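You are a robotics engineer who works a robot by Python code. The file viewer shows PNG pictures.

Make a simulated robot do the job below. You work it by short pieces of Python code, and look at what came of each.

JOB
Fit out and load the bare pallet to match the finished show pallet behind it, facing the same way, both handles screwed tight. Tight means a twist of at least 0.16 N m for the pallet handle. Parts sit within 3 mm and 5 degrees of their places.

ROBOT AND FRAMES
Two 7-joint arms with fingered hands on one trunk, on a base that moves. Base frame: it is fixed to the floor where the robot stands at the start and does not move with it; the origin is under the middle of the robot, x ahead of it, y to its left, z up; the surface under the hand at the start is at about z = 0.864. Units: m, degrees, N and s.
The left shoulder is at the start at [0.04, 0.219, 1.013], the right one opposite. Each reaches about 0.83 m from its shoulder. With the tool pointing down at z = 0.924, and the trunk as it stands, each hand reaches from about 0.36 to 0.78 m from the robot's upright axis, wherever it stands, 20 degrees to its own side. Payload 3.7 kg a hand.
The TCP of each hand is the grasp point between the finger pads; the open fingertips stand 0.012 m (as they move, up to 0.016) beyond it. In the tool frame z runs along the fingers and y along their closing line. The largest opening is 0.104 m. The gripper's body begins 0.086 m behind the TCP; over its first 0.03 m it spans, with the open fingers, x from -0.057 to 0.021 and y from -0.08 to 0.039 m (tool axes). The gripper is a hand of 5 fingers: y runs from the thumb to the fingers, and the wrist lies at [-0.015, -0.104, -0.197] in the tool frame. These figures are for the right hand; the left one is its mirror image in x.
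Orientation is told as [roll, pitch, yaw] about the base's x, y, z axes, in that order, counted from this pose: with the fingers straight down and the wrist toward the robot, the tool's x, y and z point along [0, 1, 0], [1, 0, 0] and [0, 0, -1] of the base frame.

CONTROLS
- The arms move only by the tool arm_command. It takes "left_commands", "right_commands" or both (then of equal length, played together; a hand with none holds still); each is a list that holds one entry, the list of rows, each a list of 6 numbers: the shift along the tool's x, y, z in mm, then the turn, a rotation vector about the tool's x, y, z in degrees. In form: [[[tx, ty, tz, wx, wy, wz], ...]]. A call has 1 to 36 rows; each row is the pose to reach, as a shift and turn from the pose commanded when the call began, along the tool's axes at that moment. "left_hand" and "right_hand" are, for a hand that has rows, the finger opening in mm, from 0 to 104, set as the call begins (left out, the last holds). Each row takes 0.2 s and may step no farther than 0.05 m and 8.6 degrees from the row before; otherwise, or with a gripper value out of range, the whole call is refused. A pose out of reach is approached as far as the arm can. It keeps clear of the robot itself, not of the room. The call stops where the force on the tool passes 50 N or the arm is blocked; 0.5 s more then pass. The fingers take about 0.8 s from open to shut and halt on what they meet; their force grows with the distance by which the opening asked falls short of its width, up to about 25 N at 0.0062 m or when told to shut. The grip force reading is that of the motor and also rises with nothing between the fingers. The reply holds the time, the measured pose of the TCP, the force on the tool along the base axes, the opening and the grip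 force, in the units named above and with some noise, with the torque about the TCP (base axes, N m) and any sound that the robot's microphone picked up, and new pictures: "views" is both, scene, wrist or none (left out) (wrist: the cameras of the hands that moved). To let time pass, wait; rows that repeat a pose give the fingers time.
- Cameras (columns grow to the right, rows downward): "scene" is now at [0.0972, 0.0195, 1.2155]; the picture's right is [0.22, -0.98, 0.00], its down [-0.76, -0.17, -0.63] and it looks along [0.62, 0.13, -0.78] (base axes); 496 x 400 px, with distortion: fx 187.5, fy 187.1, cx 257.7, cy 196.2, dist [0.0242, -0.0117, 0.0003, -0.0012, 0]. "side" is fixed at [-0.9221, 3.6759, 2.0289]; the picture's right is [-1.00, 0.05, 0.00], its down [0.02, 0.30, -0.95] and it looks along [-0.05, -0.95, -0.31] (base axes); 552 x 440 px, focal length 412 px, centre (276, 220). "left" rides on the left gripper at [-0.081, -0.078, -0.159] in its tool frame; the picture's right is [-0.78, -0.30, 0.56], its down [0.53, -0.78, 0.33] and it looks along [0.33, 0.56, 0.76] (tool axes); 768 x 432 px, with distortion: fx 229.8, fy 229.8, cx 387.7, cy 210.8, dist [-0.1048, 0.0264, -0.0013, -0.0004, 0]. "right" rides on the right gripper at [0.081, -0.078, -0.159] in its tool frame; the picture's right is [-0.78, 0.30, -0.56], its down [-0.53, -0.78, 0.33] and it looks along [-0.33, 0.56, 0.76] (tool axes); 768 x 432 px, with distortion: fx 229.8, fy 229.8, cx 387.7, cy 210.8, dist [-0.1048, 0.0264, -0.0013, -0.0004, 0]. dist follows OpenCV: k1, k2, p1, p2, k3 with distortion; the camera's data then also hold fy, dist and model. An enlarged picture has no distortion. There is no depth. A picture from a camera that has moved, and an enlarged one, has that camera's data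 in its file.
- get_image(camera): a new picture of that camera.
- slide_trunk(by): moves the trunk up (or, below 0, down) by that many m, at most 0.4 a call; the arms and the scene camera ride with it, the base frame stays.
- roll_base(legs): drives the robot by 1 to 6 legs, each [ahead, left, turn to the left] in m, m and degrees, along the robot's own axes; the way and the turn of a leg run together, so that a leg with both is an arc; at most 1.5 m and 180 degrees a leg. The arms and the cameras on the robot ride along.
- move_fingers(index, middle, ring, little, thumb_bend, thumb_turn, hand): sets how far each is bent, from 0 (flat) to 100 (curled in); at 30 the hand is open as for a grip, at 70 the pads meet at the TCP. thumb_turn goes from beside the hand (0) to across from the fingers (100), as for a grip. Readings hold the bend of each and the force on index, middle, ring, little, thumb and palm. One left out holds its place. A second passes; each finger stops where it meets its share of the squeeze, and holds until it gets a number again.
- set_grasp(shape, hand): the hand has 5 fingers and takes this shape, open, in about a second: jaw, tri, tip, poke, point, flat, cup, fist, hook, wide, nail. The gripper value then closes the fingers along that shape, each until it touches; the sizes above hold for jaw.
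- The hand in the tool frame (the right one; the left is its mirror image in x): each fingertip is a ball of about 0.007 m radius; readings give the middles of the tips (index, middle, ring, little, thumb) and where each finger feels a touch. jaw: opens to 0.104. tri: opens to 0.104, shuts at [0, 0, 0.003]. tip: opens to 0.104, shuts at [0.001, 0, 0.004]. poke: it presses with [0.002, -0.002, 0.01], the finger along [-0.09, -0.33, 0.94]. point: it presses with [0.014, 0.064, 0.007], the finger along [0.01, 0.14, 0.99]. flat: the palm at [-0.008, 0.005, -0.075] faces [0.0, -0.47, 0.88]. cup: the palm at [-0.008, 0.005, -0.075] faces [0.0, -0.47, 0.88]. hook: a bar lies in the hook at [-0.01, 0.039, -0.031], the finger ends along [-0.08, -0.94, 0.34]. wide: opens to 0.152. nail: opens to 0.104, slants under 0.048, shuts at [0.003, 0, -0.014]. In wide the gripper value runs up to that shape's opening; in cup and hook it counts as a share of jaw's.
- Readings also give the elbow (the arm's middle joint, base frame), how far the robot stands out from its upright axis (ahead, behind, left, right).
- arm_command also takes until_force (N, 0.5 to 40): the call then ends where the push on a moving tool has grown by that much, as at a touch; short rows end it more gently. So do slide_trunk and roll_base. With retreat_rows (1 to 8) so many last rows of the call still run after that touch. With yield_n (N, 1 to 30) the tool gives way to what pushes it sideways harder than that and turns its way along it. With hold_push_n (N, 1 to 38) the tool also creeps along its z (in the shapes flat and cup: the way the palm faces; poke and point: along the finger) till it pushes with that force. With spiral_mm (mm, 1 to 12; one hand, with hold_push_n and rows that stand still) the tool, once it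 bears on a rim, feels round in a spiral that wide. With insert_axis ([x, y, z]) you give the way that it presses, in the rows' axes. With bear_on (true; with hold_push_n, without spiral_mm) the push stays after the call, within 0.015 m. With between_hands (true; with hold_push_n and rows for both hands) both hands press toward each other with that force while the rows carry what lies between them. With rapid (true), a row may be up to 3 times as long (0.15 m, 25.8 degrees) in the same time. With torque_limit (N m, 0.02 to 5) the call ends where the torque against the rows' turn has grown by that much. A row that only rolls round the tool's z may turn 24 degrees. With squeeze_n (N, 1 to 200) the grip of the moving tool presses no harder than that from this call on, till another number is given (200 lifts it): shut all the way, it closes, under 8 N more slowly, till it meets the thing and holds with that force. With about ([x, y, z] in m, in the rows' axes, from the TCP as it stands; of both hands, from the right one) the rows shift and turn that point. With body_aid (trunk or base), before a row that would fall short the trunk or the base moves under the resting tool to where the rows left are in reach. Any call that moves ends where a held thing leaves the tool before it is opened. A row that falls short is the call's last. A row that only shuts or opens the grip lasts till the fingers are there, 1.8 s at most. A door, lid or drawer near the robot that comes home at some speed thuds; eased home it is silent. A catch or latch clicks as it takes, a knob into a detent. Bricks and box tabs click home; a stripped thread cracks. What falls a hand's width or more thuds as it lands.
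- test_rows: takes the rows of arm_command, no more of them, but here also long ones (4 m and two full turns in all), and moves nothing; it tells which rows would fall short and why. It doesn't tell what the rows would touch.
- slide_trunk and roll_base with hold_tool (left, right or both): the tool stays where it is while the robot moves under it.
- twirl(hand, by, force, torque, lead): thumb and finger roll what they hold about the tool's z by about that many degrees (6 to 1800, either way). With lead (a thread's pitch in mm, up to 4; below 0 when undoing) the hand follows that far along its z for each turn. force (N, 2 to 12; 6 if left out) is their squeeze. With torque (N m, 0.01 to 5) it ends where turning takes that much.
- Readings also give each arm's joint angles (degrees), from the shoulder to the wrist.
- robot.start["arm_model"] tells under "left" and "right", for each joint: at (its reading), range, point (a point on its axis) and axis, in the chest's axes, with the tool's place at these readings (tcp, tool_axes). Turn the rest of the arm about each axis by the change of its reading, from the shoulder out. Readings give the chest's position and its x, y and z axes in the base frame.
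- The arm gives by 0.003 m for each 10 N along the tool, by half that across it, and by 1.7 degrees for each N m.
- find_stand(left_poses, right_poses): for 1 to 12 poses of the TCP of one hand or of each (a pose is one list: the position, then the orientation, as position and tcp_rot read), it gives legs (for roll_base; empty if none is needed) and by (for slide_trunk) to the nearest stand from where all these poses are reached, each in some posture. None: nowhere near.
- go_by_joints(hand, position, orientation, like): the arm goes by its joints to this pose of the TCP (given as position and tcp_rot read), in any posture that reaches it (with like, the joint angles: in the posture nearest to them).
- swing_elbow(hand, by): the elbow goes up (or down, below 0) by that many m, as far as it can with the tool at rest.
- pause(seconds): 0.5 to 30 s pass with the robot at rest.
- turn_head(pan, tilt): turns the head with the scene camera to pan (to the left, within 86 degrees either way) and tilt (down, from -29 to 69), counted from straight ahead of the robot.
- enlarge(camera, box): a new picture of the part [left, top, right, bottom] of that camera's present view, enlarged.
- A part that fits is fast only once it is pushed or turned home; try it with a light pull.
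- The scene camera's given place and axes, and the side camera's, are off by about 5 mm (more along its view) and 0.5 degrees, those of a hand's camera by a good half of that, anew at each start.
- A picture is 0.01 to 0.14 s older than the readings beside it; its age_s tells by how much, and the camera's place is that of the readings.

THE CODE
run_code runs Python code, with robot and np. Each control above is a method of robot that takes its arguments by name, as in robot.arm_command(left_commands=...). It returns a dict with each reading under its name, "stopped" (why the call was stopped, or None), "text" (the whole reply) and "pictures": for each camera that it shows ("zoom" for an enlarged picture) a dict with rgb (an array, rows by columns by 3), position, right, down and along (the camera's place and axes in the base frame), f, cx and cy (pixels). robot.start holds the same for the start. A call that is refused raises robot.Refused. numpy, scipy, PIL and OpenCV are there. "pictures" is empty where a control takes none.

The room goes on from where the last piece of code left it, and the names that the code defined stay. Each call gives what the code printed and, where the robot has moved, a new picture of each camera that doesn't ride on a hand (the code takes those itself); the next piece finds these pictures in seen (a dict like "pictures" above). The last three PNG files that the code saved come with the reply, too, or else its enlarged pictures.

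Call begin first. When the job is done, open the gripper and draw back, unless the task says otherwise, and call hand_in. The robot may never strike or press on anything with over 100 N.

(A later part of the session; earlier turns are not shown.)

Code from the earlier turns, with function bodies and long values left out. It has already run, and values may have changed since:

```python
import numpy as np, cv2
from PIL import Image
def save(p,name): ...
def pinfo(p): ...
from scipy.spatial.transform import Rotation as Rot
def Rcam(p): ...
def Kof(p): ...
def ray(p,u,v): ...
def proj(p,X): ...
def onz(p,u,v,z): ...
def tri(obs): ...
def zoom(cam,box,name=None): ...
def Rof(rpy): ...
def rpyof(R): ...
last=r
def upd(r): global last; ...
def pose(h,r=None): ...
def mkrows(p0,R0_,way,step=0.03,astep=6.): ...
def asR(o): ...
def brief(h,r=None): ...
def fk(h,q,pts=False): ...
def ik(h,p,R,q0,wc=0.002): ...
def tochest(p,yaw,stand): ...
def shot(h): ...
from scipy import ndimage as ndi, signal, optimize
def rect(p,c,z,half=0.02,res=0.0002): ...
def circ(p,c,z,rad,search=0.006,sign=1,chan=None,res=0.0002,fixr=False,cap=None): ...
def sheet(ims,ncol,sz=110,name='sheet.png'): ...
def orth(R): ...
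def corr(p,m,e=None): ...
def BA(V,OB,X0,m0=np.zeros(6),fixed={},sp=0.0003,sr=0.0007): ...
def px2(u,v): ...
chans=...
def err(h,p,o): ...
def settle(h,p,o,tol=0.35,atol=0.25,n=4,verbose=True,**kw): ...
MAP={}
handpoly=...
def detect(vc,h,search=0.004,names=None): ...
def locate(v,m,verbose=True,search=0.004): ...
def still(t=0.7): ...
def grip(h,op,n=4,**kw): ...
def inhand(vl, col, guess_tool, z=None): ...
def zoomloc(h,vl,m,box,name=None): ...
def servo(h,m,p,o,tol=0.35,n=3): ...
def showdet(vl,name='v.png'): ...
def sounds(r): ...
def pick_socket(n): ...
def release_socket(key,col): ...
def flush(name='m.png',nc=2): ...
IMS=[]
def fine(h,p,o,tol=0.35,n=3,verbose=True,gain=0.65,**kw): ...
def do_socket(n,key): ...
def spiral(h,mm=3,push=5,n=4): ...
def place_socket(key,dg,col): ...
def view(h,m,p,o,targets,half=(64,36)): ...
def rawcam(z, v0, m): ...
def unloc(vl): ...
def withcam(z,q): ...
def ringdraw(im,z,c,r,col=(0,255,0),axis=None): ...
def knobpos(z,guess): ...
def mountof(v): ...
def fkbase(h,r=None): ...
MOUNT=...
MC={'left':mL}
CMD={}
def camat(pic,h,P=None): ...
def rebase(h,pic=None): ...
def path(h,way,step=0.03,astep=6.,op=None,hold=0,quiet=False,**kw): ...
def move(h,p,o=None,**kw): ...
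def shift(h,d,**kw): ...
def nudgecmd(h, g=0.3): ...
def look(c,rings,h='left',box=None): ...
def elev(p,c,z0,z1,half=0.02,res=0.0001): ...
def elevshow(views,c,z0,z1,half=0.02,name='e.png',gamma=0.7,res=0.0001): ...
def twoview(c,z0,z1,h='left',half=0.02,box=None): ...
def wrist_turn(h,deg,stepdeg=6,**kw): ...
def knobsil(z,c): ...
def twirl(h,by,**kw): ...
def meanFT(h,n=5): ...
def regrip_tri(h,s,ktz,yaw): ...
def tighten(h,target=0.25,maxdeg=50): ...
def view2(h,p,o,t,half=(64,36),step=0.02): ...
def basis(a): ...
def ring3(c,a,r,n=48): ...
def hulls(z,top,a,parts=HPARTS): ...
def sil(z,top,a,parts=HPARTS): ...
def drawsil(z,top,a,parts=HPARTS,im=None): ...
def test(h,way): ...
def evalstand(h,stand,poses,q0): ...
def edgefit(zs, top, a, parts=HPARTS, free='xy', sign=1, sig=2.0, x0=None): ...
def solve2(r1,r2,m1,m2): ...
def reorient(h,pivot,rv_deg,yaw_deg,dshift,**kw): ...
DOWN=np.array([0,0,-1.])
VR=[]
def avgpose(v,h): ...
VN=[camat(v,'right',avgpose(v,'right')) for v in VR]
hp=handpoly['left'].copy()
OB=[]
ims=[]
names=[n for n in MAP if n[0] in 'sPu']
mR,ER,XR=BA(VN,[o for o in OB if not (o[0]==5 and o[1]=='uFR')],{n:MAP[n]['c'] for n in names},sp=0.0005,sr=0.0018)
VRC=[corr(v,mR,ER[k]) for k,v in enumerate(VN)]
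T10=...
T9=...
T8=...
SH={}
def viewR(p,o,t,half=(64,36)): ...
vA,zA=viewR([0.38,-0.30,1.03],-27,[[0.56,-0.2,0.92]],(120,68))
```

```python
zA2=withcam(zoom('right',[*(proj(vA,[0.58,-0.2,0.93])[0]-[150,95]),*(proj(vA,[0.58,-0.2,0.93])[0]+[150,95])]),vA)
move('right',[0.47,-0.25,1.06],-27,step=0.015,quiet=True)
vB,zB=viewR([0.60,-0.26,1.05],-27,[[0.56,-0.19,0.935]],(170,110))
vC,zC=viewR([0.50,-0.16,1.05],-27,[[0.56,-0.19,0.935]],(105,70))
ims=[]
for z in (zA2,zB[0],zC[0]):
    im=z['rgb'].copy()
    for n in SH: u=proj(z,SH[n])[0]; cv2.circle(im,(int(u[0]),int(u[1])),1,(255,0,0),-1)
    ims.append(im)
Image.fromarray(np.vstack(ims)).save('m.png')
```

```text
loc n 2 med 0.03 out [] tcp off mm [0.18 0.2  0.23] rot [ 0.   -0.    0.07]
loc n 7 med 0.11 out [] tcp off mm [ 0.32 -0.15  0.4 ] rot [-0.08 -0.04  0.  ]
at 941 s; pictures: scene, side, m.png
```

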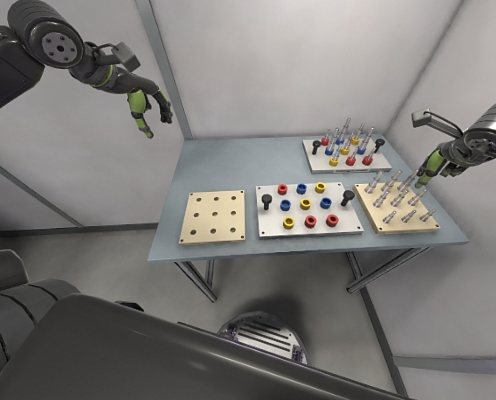

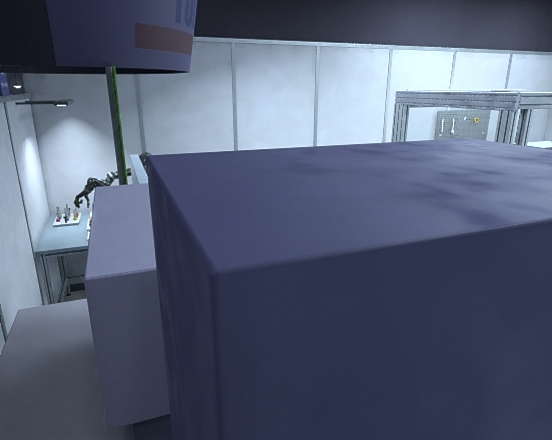

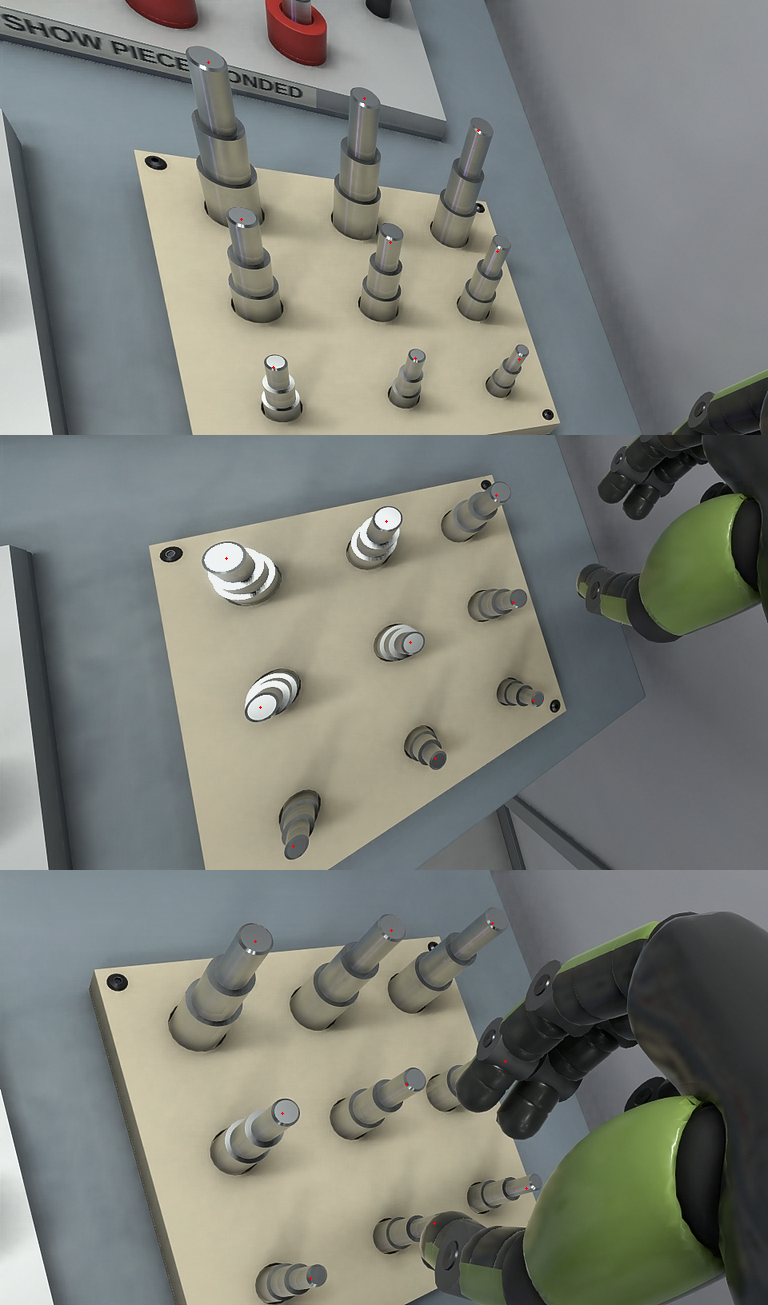

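```python
A2={'LL':(205,56),'LM':(365,95),'LR':(483,124),'ML':(241,215),'MM':(391,230),'MR':(502,240),'SL':(276,361),'SM':(417,355),'SR':(522,350)}
B2={'LL':(225,557),'LM':(388,518),'LR':(500,492),'ML':(260,707),'MM':(412,642),'MR':(518,598),'SL':(296,846),'SM':(437,760),'SR':(537,698)}
C2={'LL':(255,938),'LM':(393,927),'LR':(498,918),'ML':(286,1112),'MM':(415,1079),'SL':(318,1275),'SR':(536,1183)}
for n in A2:
    ob=[(zA2,*A2[n]),(zB[0],B2[n][0],B2[n][1]-435)]+([(zC[0],C2[n][0],C2[n][1]-870)] if n in C2 else [])
    SH[n],e=tri(ob); print(n,SH[n],np.array(e))
ims=[]
for z,n in [(zA[0],'LM'),(zA[0],'MM'),(zA[0],'SM'),(zC[0],'LL'),(zC[0],'ML'),(zC[0],'SL')]:
    im,rt,xs,zs_=elev(z,SH[n],0.855,0.985,0.018,0.00015); n0=len(xs)//2; im[::6,n0]=(255,0,255)
    for zz in np.arange(0.86,0.985,0.01): y=int((0.985-zz)/0.00015); im[y,:10]=(255,0,0); cv2.putText(im,f'{zz*1000:.0f}',(10,y+4),0,0.35,(255,0,0))
    ims.append(im)
Image.fromarray(np.hstack(ims)).save('e.png')
```

```text
LL [ 0.6013 -0.1154  0.971 ] [0.3 0.4 0.2]
LM [ 0.6207 -0.1743  0.9719] [0.2 0.2 0.3]
LR [ 0.64   -0.233   0.9725] [0.4 0.4 0. ]
ML [ 0.5395 -0.1357  0.9485] [0.  0.4 0.4]
MM [ 0.5594 -0.1947  0.9482] [0.1 0.4 0.4]
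MR [ 0.5789 -0.2533  0.9492] [0.2 0.2]
SL [ 0.4781 -0.1567  0.9283] [0.1 0.4 0.4]
SM [ 0.4976 -0.2154  0.9276] [0.2 0.2]
SR [ 0.5169 -0.2745  0.9276] [0.2 0.7 0.8]
at 941 s; pictures: e.png
```

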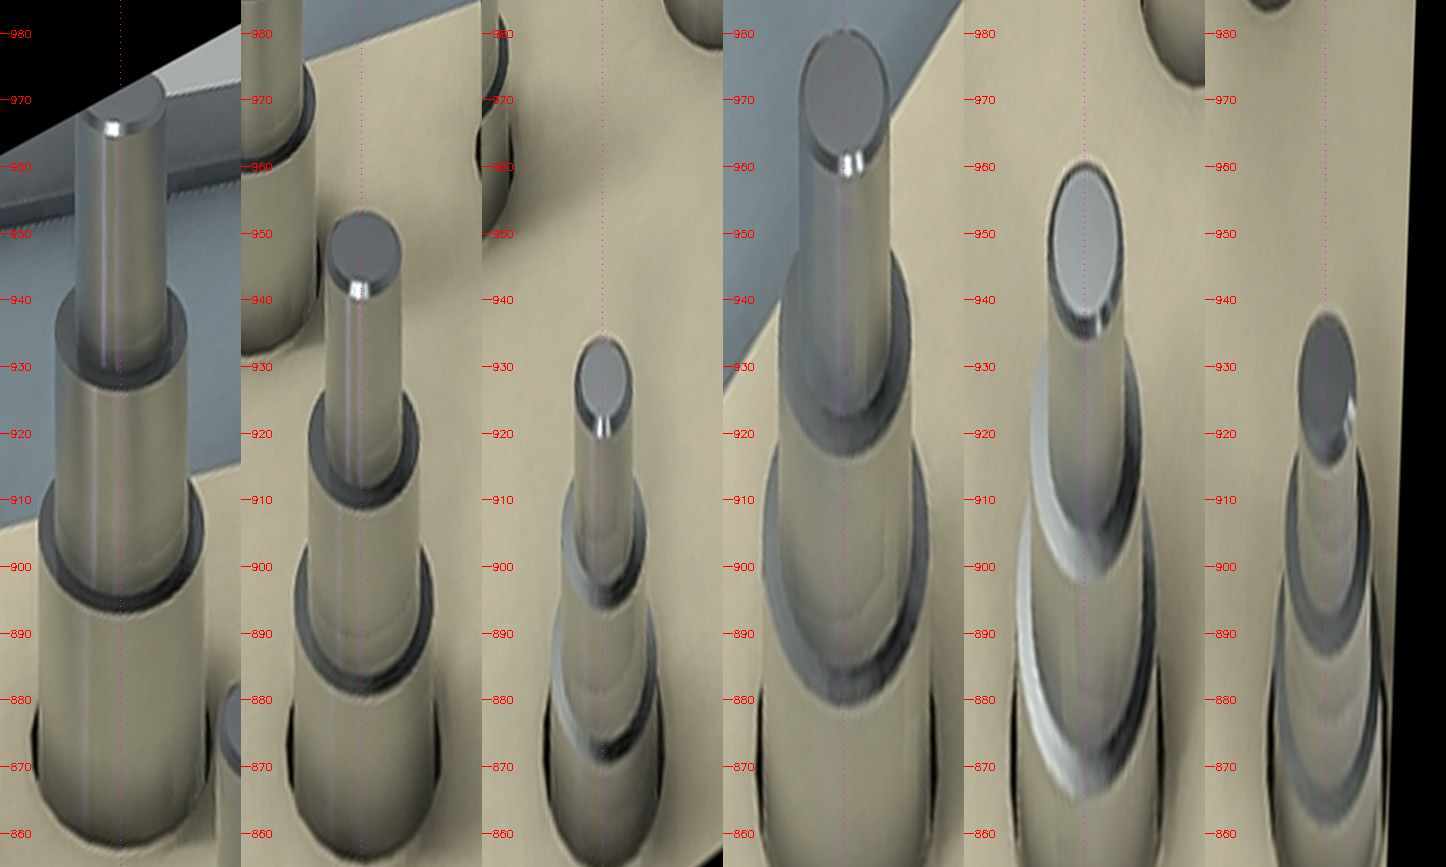

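```python
SD={'S':dict(L=0.072,top=0.928,r=(0.0044,0.0064,0.008),s=(0.023,0.042),g=0.009),
    'M':dict(L=0.092,top=0.9486,r=(0.00575,0.0084,0.0105),s=(0.0295,0.0535),g=0.011),
    'L':dict(L=0.115,top=0.9718,r=(0.00685,0.010,0.0125),s=(0.037,0.067),g=0.013)}
def sparts(k):
    d=SD[k]; r=d['r']; s1,s2=d['s']
    return [[(0,r[0]-0.001),(0.001,r[0]),(s1,r[0])],[(s1,r[1]),(s2,r[1])],[(s2,r[2]),(d['L']-0.001,r[2]),(d['L'],r[2]-0.001)]]
YR_=-27; ZR=[768-478+7,215,768-350+7,335]
def hover_shaft(n):
    k=n[0]; t=np.array([*SH[n][:2],SD[k]['top']]); p,R=CMD['right']; zc=max(p[2],1.04)
    path('right',[([p[0],p[1],zc],YR_),([t[0],t[1],max(1.04,min(zc,1.06))],YR_)],step=0.02,astep=3,op=32,hold=2,quiet=True); still(0.6); rebase('right')
    move('right',t+[0,0,0.022],YR_,step=0.008,hold=2,quiet=True); still(0.7); 
    z=camat(zoom('right',ZR),'right'); t1,_,x=edgefit([z],t,DOWN,sparts(k),sign=0); print('hover fit',x.round(2),'read-cmd',((pose('right')[0]-CMD['right'][0])*1000).round(1)); IMS.append(drawsil(z,t1,DOWN,sparts(k)))
    return t1
t1=hover_shaft('SL')
gz=t1[2]-SD['S']['g']+0.0035
move('right',[t1[0],t1[1],gz],YR_,step=0.003,hold=2,until_force=2.5); still(0.6)
z=camat(zoom('right',ZR),'right'); t2,_,x=edgefit([z],t1,DOWN,sparts('S'),sign=0); print(x); IMS.append(drawsil(z,t2,DOWN,sparts('S'))); flush()
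S=robot.get_image(camera='scene')['pictures']['scene']; u=proj(S,t1)[0]; zs1=zoom('scene',[u[0]-40,u[1]-36,u[0]+40,u[1]+28],'s')
```

```text
hover fit [0.1  1.16] read-cmd [-0.5 -0.6 -0.3]
right t 949.2 p [0.4777, -0.155, 0.9224] [0.1, 0.2, -27.1] F [-0.3, -0.3, 0.1] T [-0.02, -0.02, 0.01] op 0.0313 g 0.2 stop: None
[ 0.4372 -1.9319]
at 950 s; pictures: scene, side, m.png, s.png
```

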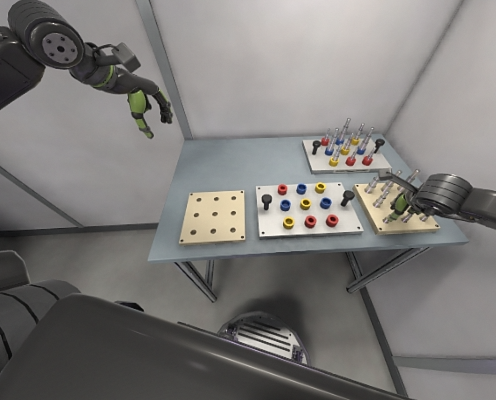

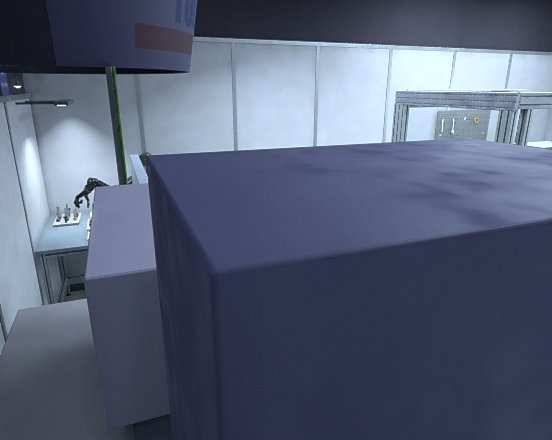

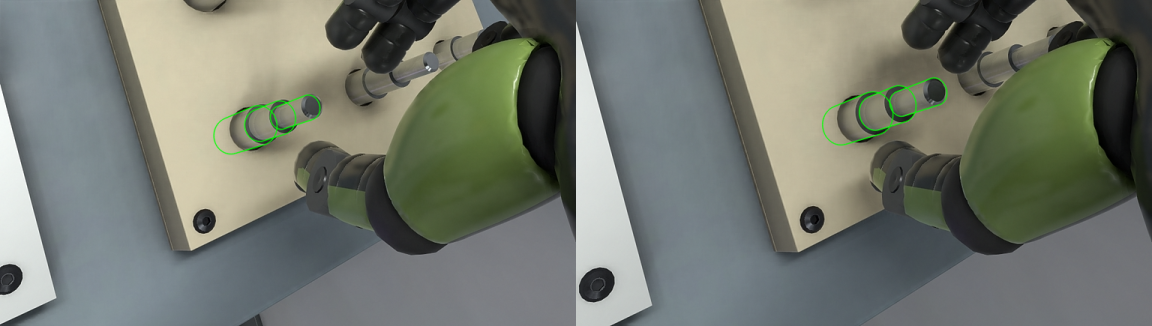

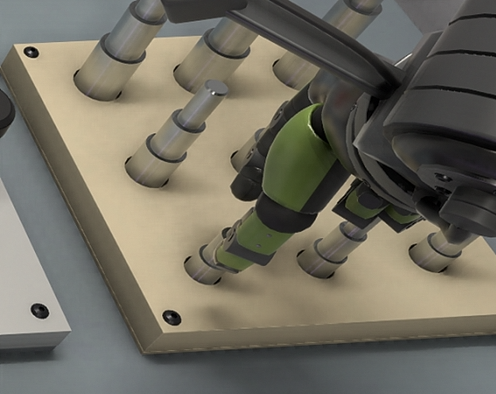

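```python
def sparts_tray(k):
    p=sparts(k); d=SD[k]; p[2]=[(d['s'][1],d['r'][2]),(d['top']-0.8735,d['r'][2])]; return p
def topfit(z,t,k):
    return circ(z,t,t[2]-0.0008,SD[k]['r'][0],search=0.003,sign=0,res=0.00005,fixr=True)
t3,_,x=edgefit([z],t1,DOWN,sparts_tray('S'),sign=0,sig=1.2); print(x)
d=topfit(z,t1,'S'); print((d['C']-t1)*1000)
im=drawsil(z,t3,DOWN,sparts_tray('S'))
p,R=CMD['right']
for t in np.array(last['right_fingertips'])[[0,1,4]]:
    P=p+R@t; uv=proj(z,P)[0]; rr=0.007*z['f']/np.dot(P-z['position'],z['along']); cv2.circle(im,(int(uv[0]*16),int(uv[1]*16)),int(rr*16),(255,0,255),1,cv2.LINE_AA,4)
Image.fromarray(np.hstack([cv2.resize(im[0:300,280:620],None,fx=2.5,fy=2.5,interpolation=cv2.INTER_CUBIC),cv2.resize(d['vis'],(750,750))])).save('m.png')
```

```text
[-0.1583 -0.1136]
[ 0.2378 -1.3428 -0.8   ]
at 950 s; pictures: m.png
```

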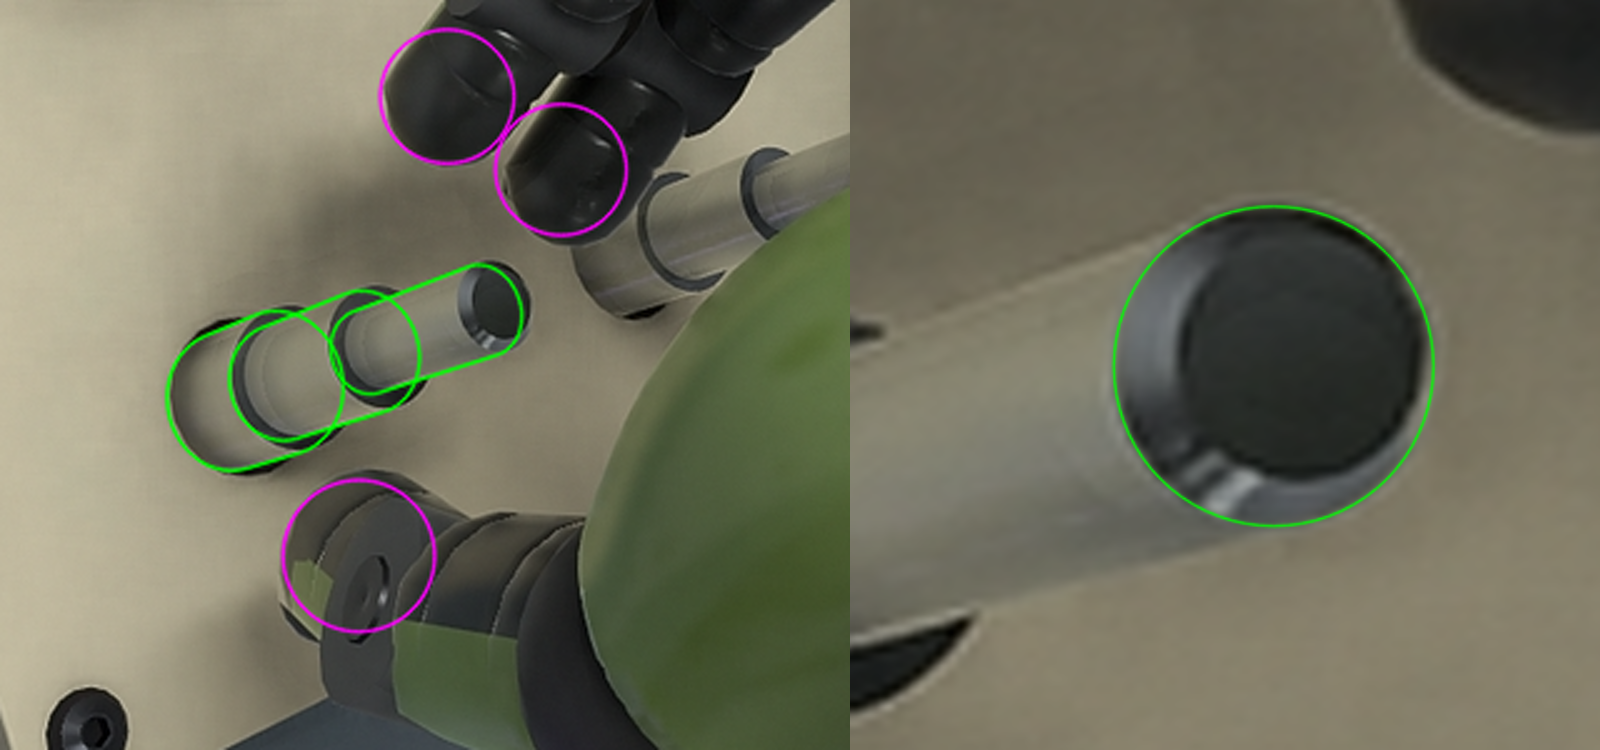

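```python
shift('right',[0.0002,-0.0013,0],hold=2,quiet=True)
grip('right',0,squeeze_n=4,n=6); grip('right',0,squeeze_n=10); print(last.get('right_touch')); F0,T0=meanFT('right',2); print(F0)
p,R=CMD['right']; top_t=R.T@(np.array([p[0],p[1],0.928])-p); a_t=R.T@DOWN
z=camat(zoom('right',ZR),'right'); IMS.append(drawsil(z,p+R@top_t,R@a_t,sparts_tray('S')))
shift('right',[0,0,0.010],step=0.002,hold=1,until_force=6); F,T=meanFT('right',2); print(F,last['right_finger forces'])
p,R=CMD['right']; z=camat(zoom('right',ZR),'right'); IMS.append(drawsil(z,p+R@top_t,R@a_t,sparts('S'))); flush()
```

```text
right t 952.9 p [0.4773, -0.1569, 0.9224] [0.1, 0.2, -27.1] F [-0.9, 0.6, -0.1] T [0.0, 0.0, 0.02] op 0.0002 g 2.9 stop: None
   fing [2.8, 1.4, 0.1, 0.1, 3.1, 0.1] [[0.0094, 0.0105, 0.0039], [-0.0086, 0.0044, 0.0042], [-0.0005, -0.0058, 0.0026]]
right t 953.8 p [0.4773, -0.1569, 0.9221] [0.1, 0.2, -27.1] F [-0.3, 0.6, -0.8] T [0.0, -0.03, -0.01] op 0.0002 g 7.4 stop: None
   fing [6.1, 3.1, 0.0, 0.1, 6.2, 0.0] [[0.0094, 0.0105, 0.0039], [-0.0095, 0.0036, 0.0028], [0.001, -0.0039, 0.0033]]
[[0.0048, 0.0072, 0.0043], [-0.0036, 0.0049, 0.0011], None, None, [-0.0005, 0.0009, 0.0032]]
[-0.105  0.355 -0.175]
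right t 956.5 p [0.4782, -0.1567, 0.9322] [0.1, 0.2, -27.1] F [0.2, -0.2, -1.1] T [0.01, -0.02, 0.0] op 0.0002 g 9.9 stop: None
[-0.065  0.79  -0.49 ] [7.5, 6.1, 0.0, 0.0, 7.5, 0.0]
at 958 s; pictures: scene, side, m.png
```

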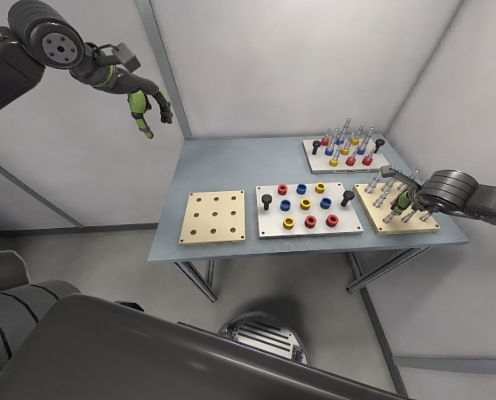

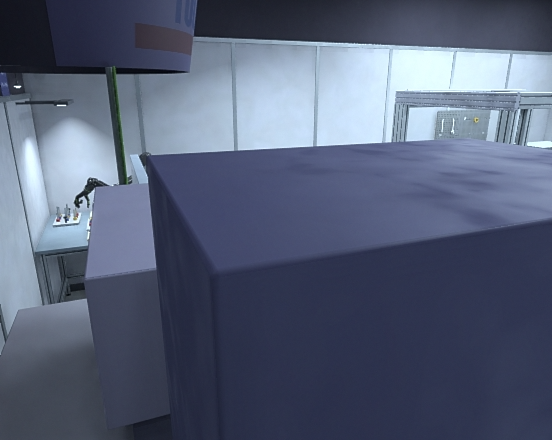

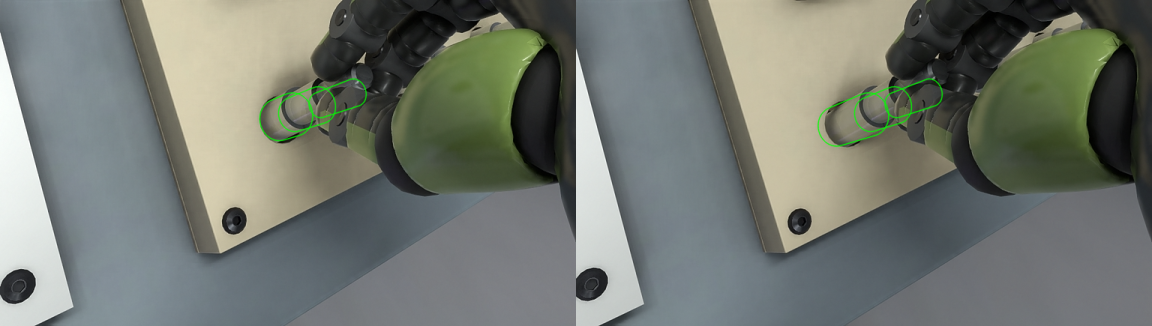

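```python
shift('right',[0,0,-0.0102],step=0.002,hold=1,until_force=3)
grip('right',30,n=5); shift('right',[0,0,0.03],step=0.005,quiet=True); shift('right',[0,0,0.07],step=0.015,hold=1,quiet=True)
upd(robot.set_grasp(shape='tip',hand='right')); grip('right',28,n=3)
def hover_shaft(n):
    k=n[0]; t=np.array([*SH[n][:2],SD[k]['top']]); p,R=CMD['right']; zc=max(p[2],1.03)
    path('right',[([p[0],p[1],zc],YR_),([t[0],t[1],max(1.03,min(zc,1.05))],YR_)],step=0.02,astep=3,op=2000*SD[k]['r'][0]+18,hold=2,quiet=True); still(0.6); rebase('right')
    move('right',t+[0,0,0.02],YR_,step=0.008,hold=2,quiet=True); still(0.7); 
    z=camat(zoom('right',ZR),'right'); d=topfit(z,t,k); t1=np.array([*d['C'][:2],t[2]]); print('hover fit',((t1-t)*1000).round(2),'read-cmd',((pose('right')[0]-CMD['right'][0])*1000).round(1)); IMS.append(drawsil(z,t1,DOWN,sparts_tray(k)))
    assert np.linalg.norm(t1-t)<0.004
    gz=t1[2]-SD[k]['g']+0.0035
    r=move('right',[t1[0],t1[1],gz],YR_,step=0.003,hold=2,until_force=2.5,quiet=True); assert not r['stopped']; still(0.6)
    z=camat(zoom('right',ZR),'right'); d=topfit(z,t1,k); t2=np.array([*d['C'][:2],t[2]]); print('low fit',((t2-t1)*1000).round(2)); IMS.append(drawsil(z,t2,DOWN,sparts_tray(k)))
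    assert np.linalg.norm(t2-t1)<0.003
    if np.linalg.norm(t2-t1)>0.0007: move('right',[t2[0],t2[1],gz],YR_,hold=2,quiet=True)
    return t2
t2=hover_shaft('SL')
grip('right',0,squeeze_n=4,n=6); grip('right',0,squeeze_n=10); print(last.get('right_touch'))
p,R=CMD['right']; top_t=R.T@(t2-p); a_t=R.T@DOWN
z=camat(zoom('right',ZR),'right'); IMS.append(drawsil(z,p+R@top_t,R@a_t,sparts_tray('S'))); flush()
```

```text
right t 959.1 p [0.4794, -0.1564, 0.9217] [0.0, 0.0, -27.1] F [0.1, 1.3, -0.2] T [0.03, 0.03, 0.02] op 0.0002 g 10.0 stop: None
right t 961.0 p [0.4794, -0.1568, 0.9219] [-0.1, -0.1, -27.1] F [0.0, 0.8, -0.2] T [0.03, -0.02, -0.01] op 0.0306 g 0.1 stop: None
   fing [0.0, 0.1, 0.1, 0.1, 0.0, 0.0] [[0.0096, 0.0221, 0.0042], [-0.0087, 0.0233, 0.004], [0.0002, -0.0229, 0.0035]]
right t 967.2 p [0.4774, -0.1574, 1.0216] [-0.1, -0.1, -27.1] F [0.4, 0.8, -0.7] T [0.04, 0.01, 0.02] op 0.0269 g 0.1 stop: None
   fing [0.0, 0.0, 0.0, 0.1, 0.1, 0.0] [[0.0007, 0.0208, 0.004], [-0.0097, -0.0032, -0.0472], [0.0005, -0.0219, 0.0036]]
hover fit [-0.78  0.48  0.  ] read-cmd [-0.9  1.   1.8]
low fit [-0.62  0.9   0.  ]
right t 978.2 p [0.4778, -0.1556, 0.9238] [0.1, 0.3, -27.1] F [0.3, -1.0, 1.5] T [-0.01, 0.0, 0.0] op 0.0007 g 4.3 stop: None
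   fing [5.1, 0.1, 0.0, 0.0, 4.6, 0.1] [[0.0011, 0.0057, 0.0054], [-0.0087, -0.0043, -0.0552], [-0.0004, -0.0128, 0.0034]]
right t 979.1 p [0.4779, -0.1558, 0.9237] [0.1, 0.3, -27.1] F [1.2, -0.5, 0.8] T [-0.05, -0.01, 0.01] op 0.0002 g 9.7 stop: None
   fing [10.6, 0.0, 0.0, 0.0, 9.7, 0.0] [[0.0036, 0.0055, 0.0043], [-0.0093, -0.0017, -0.0578], [-0.0004, -0.0128, 0.0034]]
[[0.0028, 0.0007, 0.0051], None, None, None, [0.0006, -0.0077, 0.0034]]
at 979 s; pictures: scene, side, m.png
```

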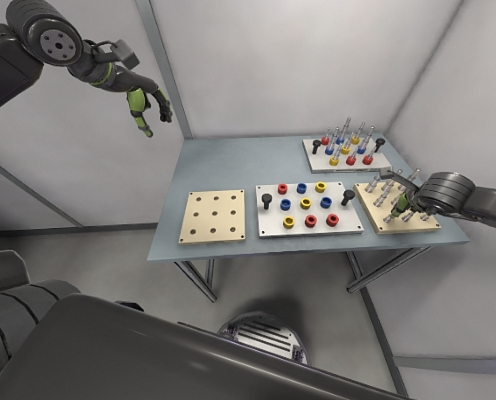

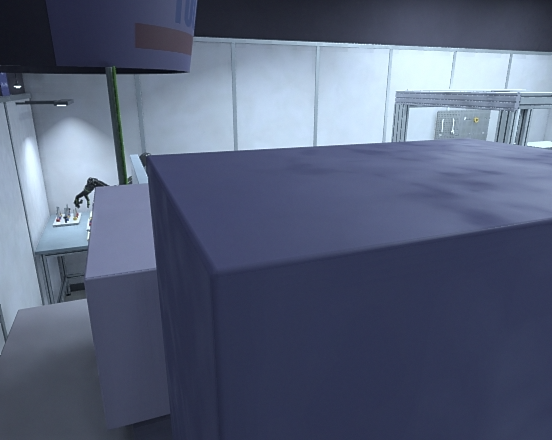

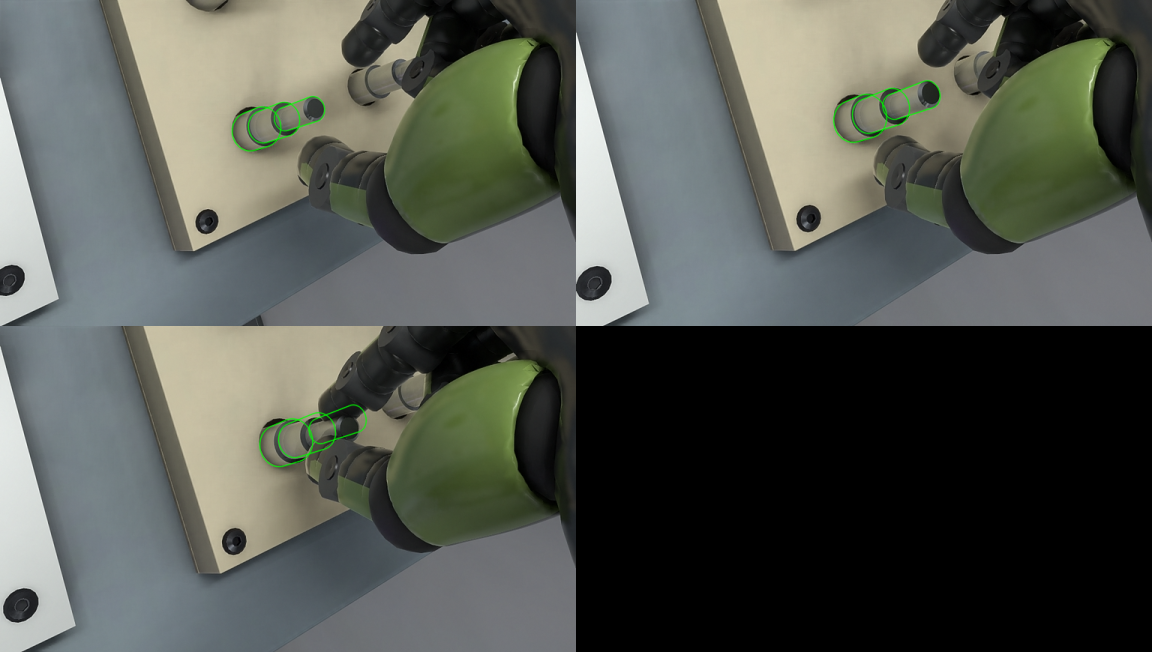

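```python
def pinch_t(h='right'):
    ts=[];
    for i in range(3):
        r=still(0.5); f=np.array(r[h+'_fingertips']); ts.append(0.5*(f[0]+f[4]))
    return np.mean(ts,0)
pt=pinch_t(); print('pinch',pt*1000,last['right_finger forces'])
shift('right',[0,0,0.024],step=0.002,hold=1,until_force=5)
shift('right',[0,0,0.03],step=0.006,hold=2); pt=pinch_t(); print('pinch',pt*1000,last['right_finger forces'],last['right_fingertips'])
p,R=CMD['right']; z=camat(zoom('right',ZR),'right')
k='S'; top0=p+R@(pt-[0,0,SD[k]['g']]); bot0=p+R@np.array([0,0,pt[2]-SD[k]['g']+SD[k]['L']]); a0=(bot0-top0)/np.linalg.norm(bot0-top0); print(a0)
S=robot.get_image(camera='scene')['pictures']['scene']; u=proj(S,top0+a0*0.03)[0]; zs1=zoom('scene',[u[0]-35,u[1]-28,u[0]+35,u[1]+28])
Image.fromarray(cv2.resize(drawsil(z,top0,a0,sparts(k))[0:300,230:620],None,fx=2,fy=2,interpolation=cv2.INTER_CUBIC)).save('z.png'); Image.fromarray(drawsil(zs1,top0,a0,sparts(k))).save('s.png')
```

```text
pinch [ 3.3    -3.65    4.2667] [11.6, 0.0, 0.0, 0.0, 10.9, 0.0]
right t 983.5 p [0.4771, -0.1556, 0.9473] [0.0, 0.4, -27.1] F [0.4, 0.2, -0.5] T [-0.04, -0.02, 0.0] op 0.0002 g 10.2 stop: None
right t 984.9 p [0.4759, -0.1559, 0.977] [0.1, 0.3, -27.0] F [-0.3, -0.5, -1.0] T [0.03, 0.01, -0.02] op 0.0002 g 10.2 stop: None
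pinch [ 5.25 -3.65  3.95] [11.3, 0.0, 0.0, 0.0, 11.3, 0.0] [[0.0063, 0.0055, 0.0051], [-0.0091, -0.0024, -0.0587], [-0.0259, -0.0042, -0.0664], [-0.0368, -0.0046, -0.0716], [0.0042, -0.0128, 0.0028]]
[ 0.012  -0.0876 -0.9961]
at 986 s; pictures: scene, side, z.png, s.png
```

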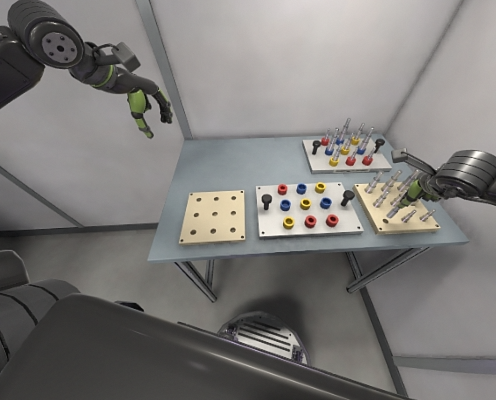

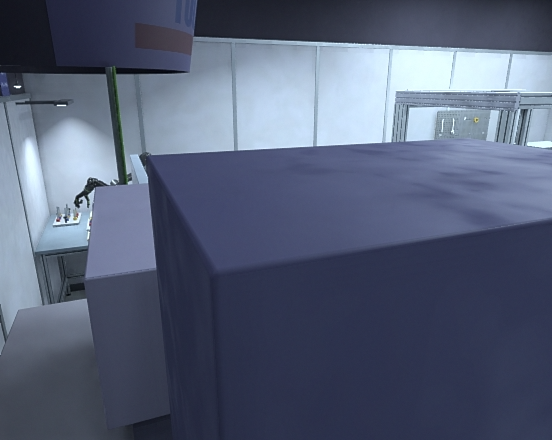

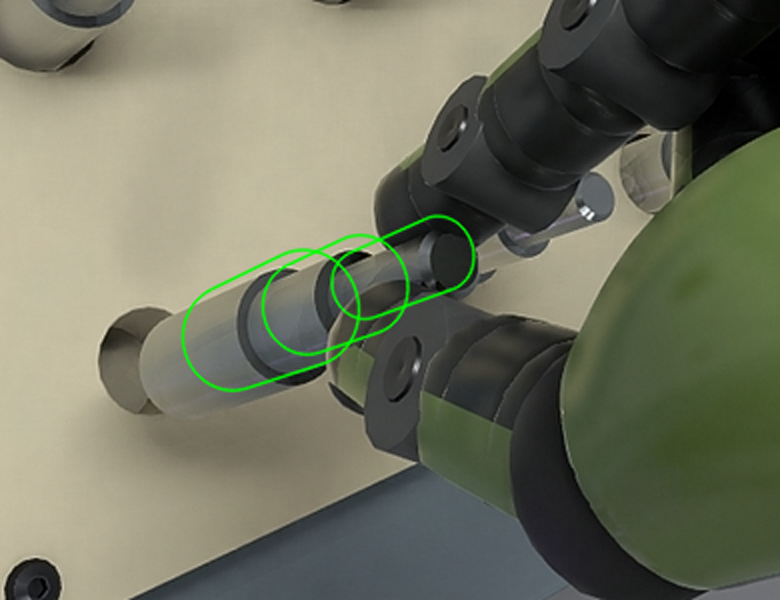

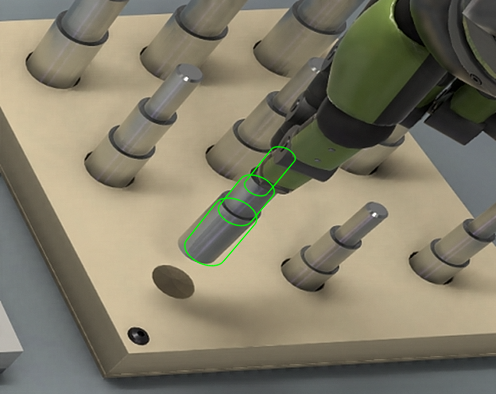

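```python
print(pinch_t()*1000)
grip('right',0,squeeze_n=5,n=3)
for i in range(3): print(pinch_t()*1000,last['right_finger forces'],last['right_touch'])
def shaftfit(z,k,pt,extra=[]):
    p,R=CMD['right']; top0=p+R@(pt-[0,0,SD[k]['g']]); d=topfit(z,top0,k); top1=np.array([*d['C'][:2],top0[2]])
    parts=sparts(k); Gs=[ndi.gaussian_filter(zz['rgb'].astype(float),(1.2,1.2,0)) for zz in [z]+extra]
    def ax(x): a=np.array([x[0]*1e-3,x[1]*1e-3,-SD[k]['L']]); return a/np.linalg.norm(a)
    def score(x):
        tot=0
        for zz,g in zip([z]+extra,Gs):
            hs=hulls(zz,top1,ax(x),parts); hl=hs[2]
            cen=hl.mean(0); Q=np.vstack([hl,hl[:1]]); sl=np.r_[0,np.cumsum(np.linalg.norm(np.diff(Q,axis=0),axis=1))]
            ss=np.linspace(0,sl[-1],140,endpoint=False); P=np.c_[np.interp(ss,sl,Q[:,0]),np.interp(ss,sl,Q[:,1])]
            T=np.roll(P,-1,0)-np.roll(P,1,0); N=np.c_[T[:,1],-T[:,0]]; N/=np.linalg.norm(N,axis=1)[:,None]
            f=lambda PP:np.stack([ndi.map_coordinates(g[...,c],PP.T[::-1],order=1,mode='nearest') for c in range(3)],1)
            tot+=np.sum(np.tanh(np.linalg.norm(f(P+1.3*N)-f(P-1.3*N),axis=1)/25))
        return -tot
    x0=np.array(min((score([i,j]),i,j) for i in np.arange(-7,7.1,0.7) for j in np.arange(-7,7.1,0.7))[1:])
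    o=optimize.minimize(score,x0,method='Nelder-Mead',options=dict(initial_simplex=x0+np.array([[0,0],[.4,0],[0,.4]]),xatol=0.03))
    a=ax(o.x); print('shaft top-pinch',((top1-top0)*1000).round(1),'bottom-top xy',o.x.round(1),'tilt',np.degrees(np.arccos(-a[2])).round(1),'score',round(-o.fun))
    return top1,a
pt=pinch_t(); z=camat(zoom('right',ZR),'right'); top1,a1=shaftfit(z,'S',pt)
S=robot.get_image(camera='scene')['pictures']['scene']; u=proj(S,top1+a1*0.03)[0]; zs1=zoom('scene',[u[0]-35,u[1]-28,u[0]+35,u[1]+28])
Image.fromarray(cv2.resize(drawsil(z,top1,a1,sparts(k))[0:300,230:620],None,fx=2,fy=2,interpolation=cv2.INTER_CUBIC)).save('z.png')
elevshow([z,zs1],top1,0.895,0.99,0.02,res=0.00015)
```

```text
[ 5.25 -3.65  3.95]
right t 989.0 p [0.4761, -0.1559, 0.9767] [0.1, 0.4, -27.0] F [-0.7, 0.4, -0.5] T [-0.02, -0.01, 0.01] op 0.0011 g 5.1 stop: None
   fing [5.7, 0.0, 0.0, 0.0, 5.5, 0.0] [[0.0016, 0.0066, 0.0051], [-0.0091, -0.0024, -0.0587], [0.0025, -0.0116, 0.0026]]
[ 1.45   -2.65    4.0667] [5.5, 0.1, 0.1, 0.0, 5.4, 0.0] [[0.0008, 0.0022, 0.0051], None, None, None, [0.0009, -0.0071, 0.0023]]
[ 0.95 -2.65  4.1 ] [5.5, 0.0, 0.0, 0.1, 5.4, 0.1] [[0.0017, 0.0014, 0.0045], None, None, None, [0.0015, -0.0069, 0.0035]]
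[ 0.9833 -2.7667  4.2   ] [6.0, 0.0, 0.0, 0.1, 6.1, 0.0] [[0.0026, 0.001, 0.0036], None, None, None, [0.0008, -0.008, 0.0029]]
shaft top-pinch [-0.8 -0.1  0. ] bottom-top xy [-4.4  0.1] tilt 3.5 score 107
right dir [-0.9589 -0.2839]
right dir [-0.6042 -0.7969]
at 995 s; pictures: scene, side, z.png, e.png
```

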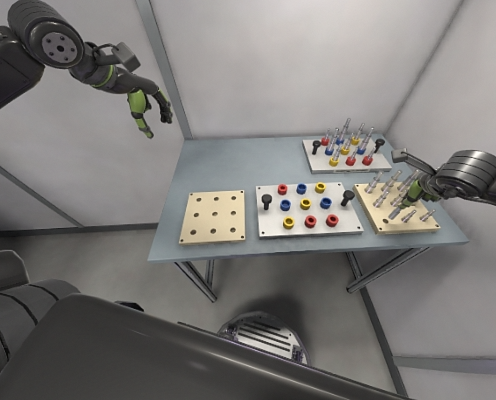

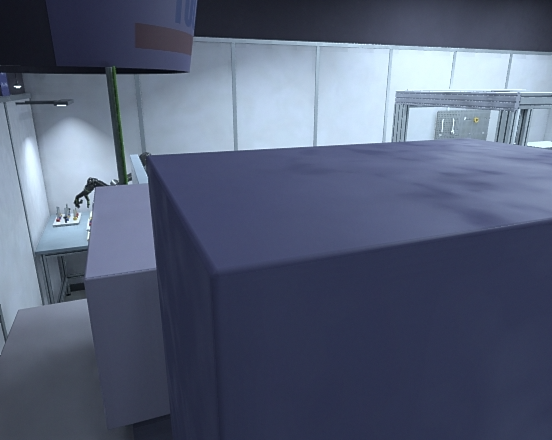

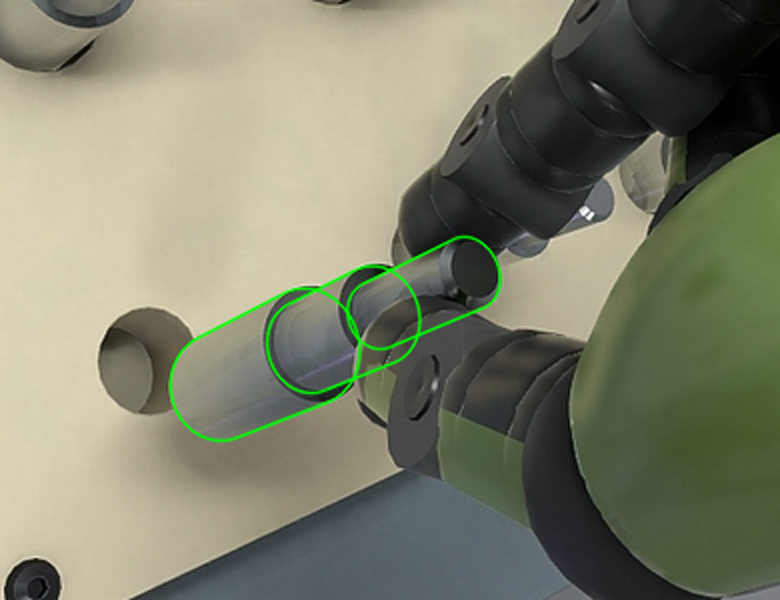

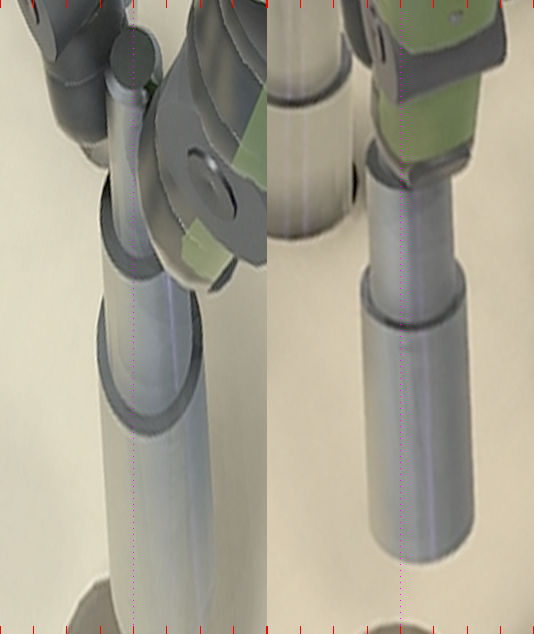

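```python
COL={(1,1):'R',(1,0):'B',(1,-1):'Y',(0,1):'B',(0,0):'Y',(0,-1):'B',(-1,1):'Y',(-1,0):'R',(-1,-1):'R'}
SZ=0.8946
def sockc(key): return np.array([*MAP[f'P{key[0]}{key[1]}']['c'][:2],SZ])
HELD={}
def remember(top,a):
    p,R=CMD['right']; HELD['top']=R.T@(top-p); HELD['a']=R.T@a
def pose_for(k,bot,yaw=None):
    # hand pose that holds the shaft plumb with its lower end at bot
    R=asR(YR_ if yaw is None else yaw); a=R@HELD['a']; rv=np.cross(a,DOWN); R=Rot.from_rotvec(rv/max(np.linalg.norm(rv),1e-9)*np.arcsin(np.linalg.norm(rv))).as_matrix()@R
    return np.array(bot)-R@(HELD['top']+SD[k]['L']*HELD['a']),R
def carry(k,key,yaw=None,zb=1.0):
    p,R=CMD['right']; b=p+R@(HELD['top']+SD[k]['L']*HELD['a']); s=sockc(key)
    path('right',[(p+[0,0,zb-b[2]],R),pose_for(k,[s[0],s[1],zb],yaw)],step=0.015,astep=3,hold=2,quiet=True); still(0.6); rebase('right')
    r=move('right',*pose_for(k,s+[0,0,0.02],yaw),step=0.005,hold=2,until_force=2.5,quiet=True); assert not r['stopped']; still(0.6)
def measure(k,key):
    pt=pinch_t(); z=camat(zoom('right',ZR),'right'); top,a=shaftfit(z,k,pt); remember(top,a); s=sockc(key)
    d=circ(z,s,SZ,0.0168,search=0.003,sign=-1,chan=chans[COL[key]],res=0.0001,fixr=True); sc=d['C']
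    b=top+a*SD[k]['L']; print('pinch',(pt*1000).round(1),'socket-map',((sc-s)*1000).round(1),'bottom-socket',((b-sc)*1000).round(1))
    im=drawsil(z,top,a,sparts(k)); ringdraw(im,z,sc,0.0168,(255,0,255)); ringdraw(im,z,sc,SD[k]['r'][2]+0.0004,(255,0,255)); IMS.append(cv2.resize(im[20:260,180:604],(768,435)))
    return sc,b,z
remember(top1,a1)
key=(1,1); print(test('right',[pose_for('S',sockc(key)+[0,0,0.1]),pose_for('S',sockc(key)+[0,0,-0.02])]))
carry('S',key)
sc,b,z=measure('S',key)
move('right',*pose_for('S',sc+[0,0,0.005]),step=0.003,astep=1,hold=2,until_force=2); still(0.6)
sc,b,z=measure('S',key); flush()
S=robot.get_image(camera='scene')['pictures']['scene']; u=proj(S,sc+[0,0,0.02])[0]; zs1=zoom('scene',[u[0]-35,u[1]-28,u[0]+35,u[1]+28])
elevshow([z,zs1],sc,0.86,0.96,0.025,res=0.00015)
```

```text
every row is in reach
shaft top-pinch [ 0.3 -0.2  0. ] bottom-top xy [ 1.7 -1.4] tilt 1.7 score 121
pinch [ 0.7 -4.9  4. ] socket-map [0.5 0.6 0. ] bottom-socket [ 0.5 -1.5 20.3]
right t 1011.0 p [0.5198, 0.1876, 0.9683] [2.1, -1.6, -26.8] F [0.5, -0.3, -0.6] T [-0.03, 0.01, -0.01] op 0.0003 g 4.7 stop: None
shaft top-pinch [ 0.4 -0.1  0. ] bottom-top xy [-0.5 -0.1] tilt 0.4 score 108
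pinch [ 0.7 -4.9  4. ] socket-map [-0.2  1.8  0. ] bottom-socket [ 0.2 -1.3  5. ]
right dir [-0.9425 -0.3342]
right dir [ 0.0606 -0.9982]
at 1013 s; pictures: scene, side, m.png, e.png
```

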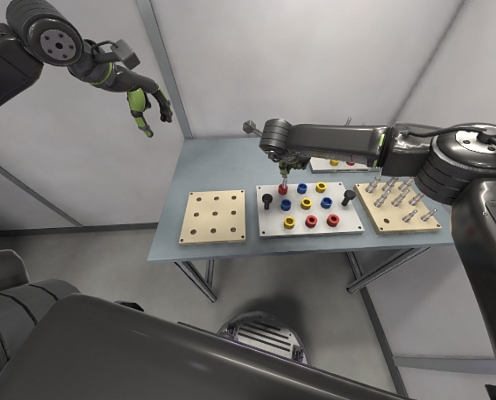

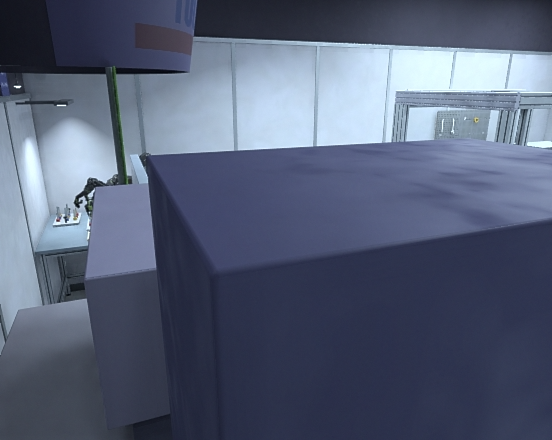

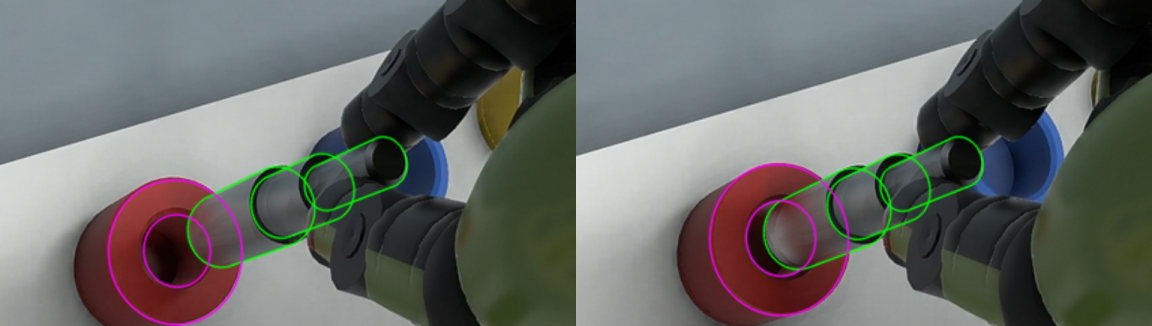

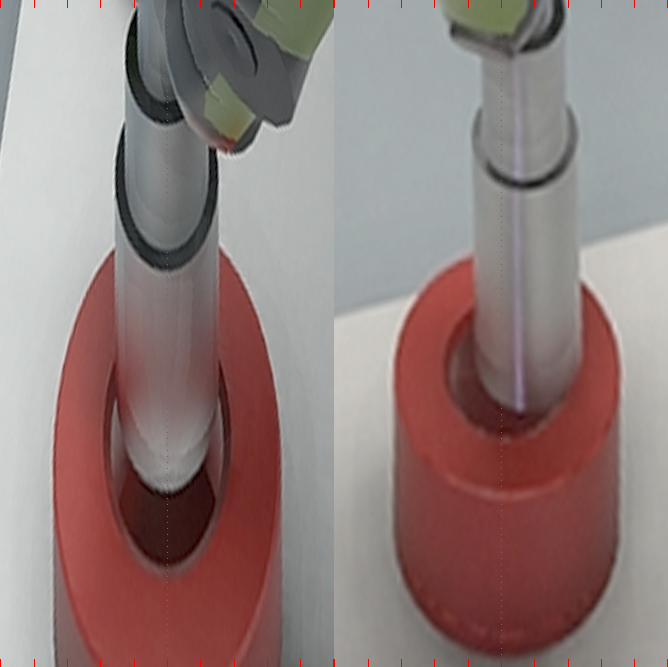

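```python
SD['S']['L']=0.0755
top,a=shaftfit(z,'S',pinch_t()); remember(top,a); print((top+a*SD['S']['L']-sc)*1000)
def sceneelev(sc,z=None,h=0.07):
    S=robot.get_image(camera='scene')['pictures']['scene']; u=proj(S,sc+[0,0,0.02])[0]; zs1=zoom('scene',[u[0]-35,u[1]-28,u[0]+35,u[1]+28])
    elevshow([z,zs1] if z is not None else [zs1],sc,0.86,0.89+h,0.025,res=0.00015); return zs1
move('right',*pose_for('S',sc+[0,0,0.003]),step=0.002,astep=1,hold=2,until_force=2); still(0.6)
sc,b,z=measure('S',key); flush(); zs1=sceneelev(sc,z)
```

```text
shaft top-pinch [ 0.4 -0.1  0. ] bottom-top xy [ 0.3 -1.9] tilt 1.4 score 106
[ 0.9402 -3.0977  1.5358]
right t 1015.6 p [0.5177, 0.1885, 0.9681] [3.1, -0.3, -26.8] F [0.1, 0.3, -0.6] T [0.01, 0.0, -0.02] op 0.0003 g 4.8 stop: None
shaft top-pinch [ 0.4 -0.1  0. ] bottom-top xy [-0.8  2.2] tilt 1.7 score 106
pinch [ 0.7 -4.9  4. ] socket-map [0.7 1.1 0. ] bottom-socket [-1.6  2.9  3. ]
right dir [-0.9374 -0.3484]
right dir [ 0.0592 -0.9982]
at 1018 s; pictures: scene, side, m.png, e.png
```

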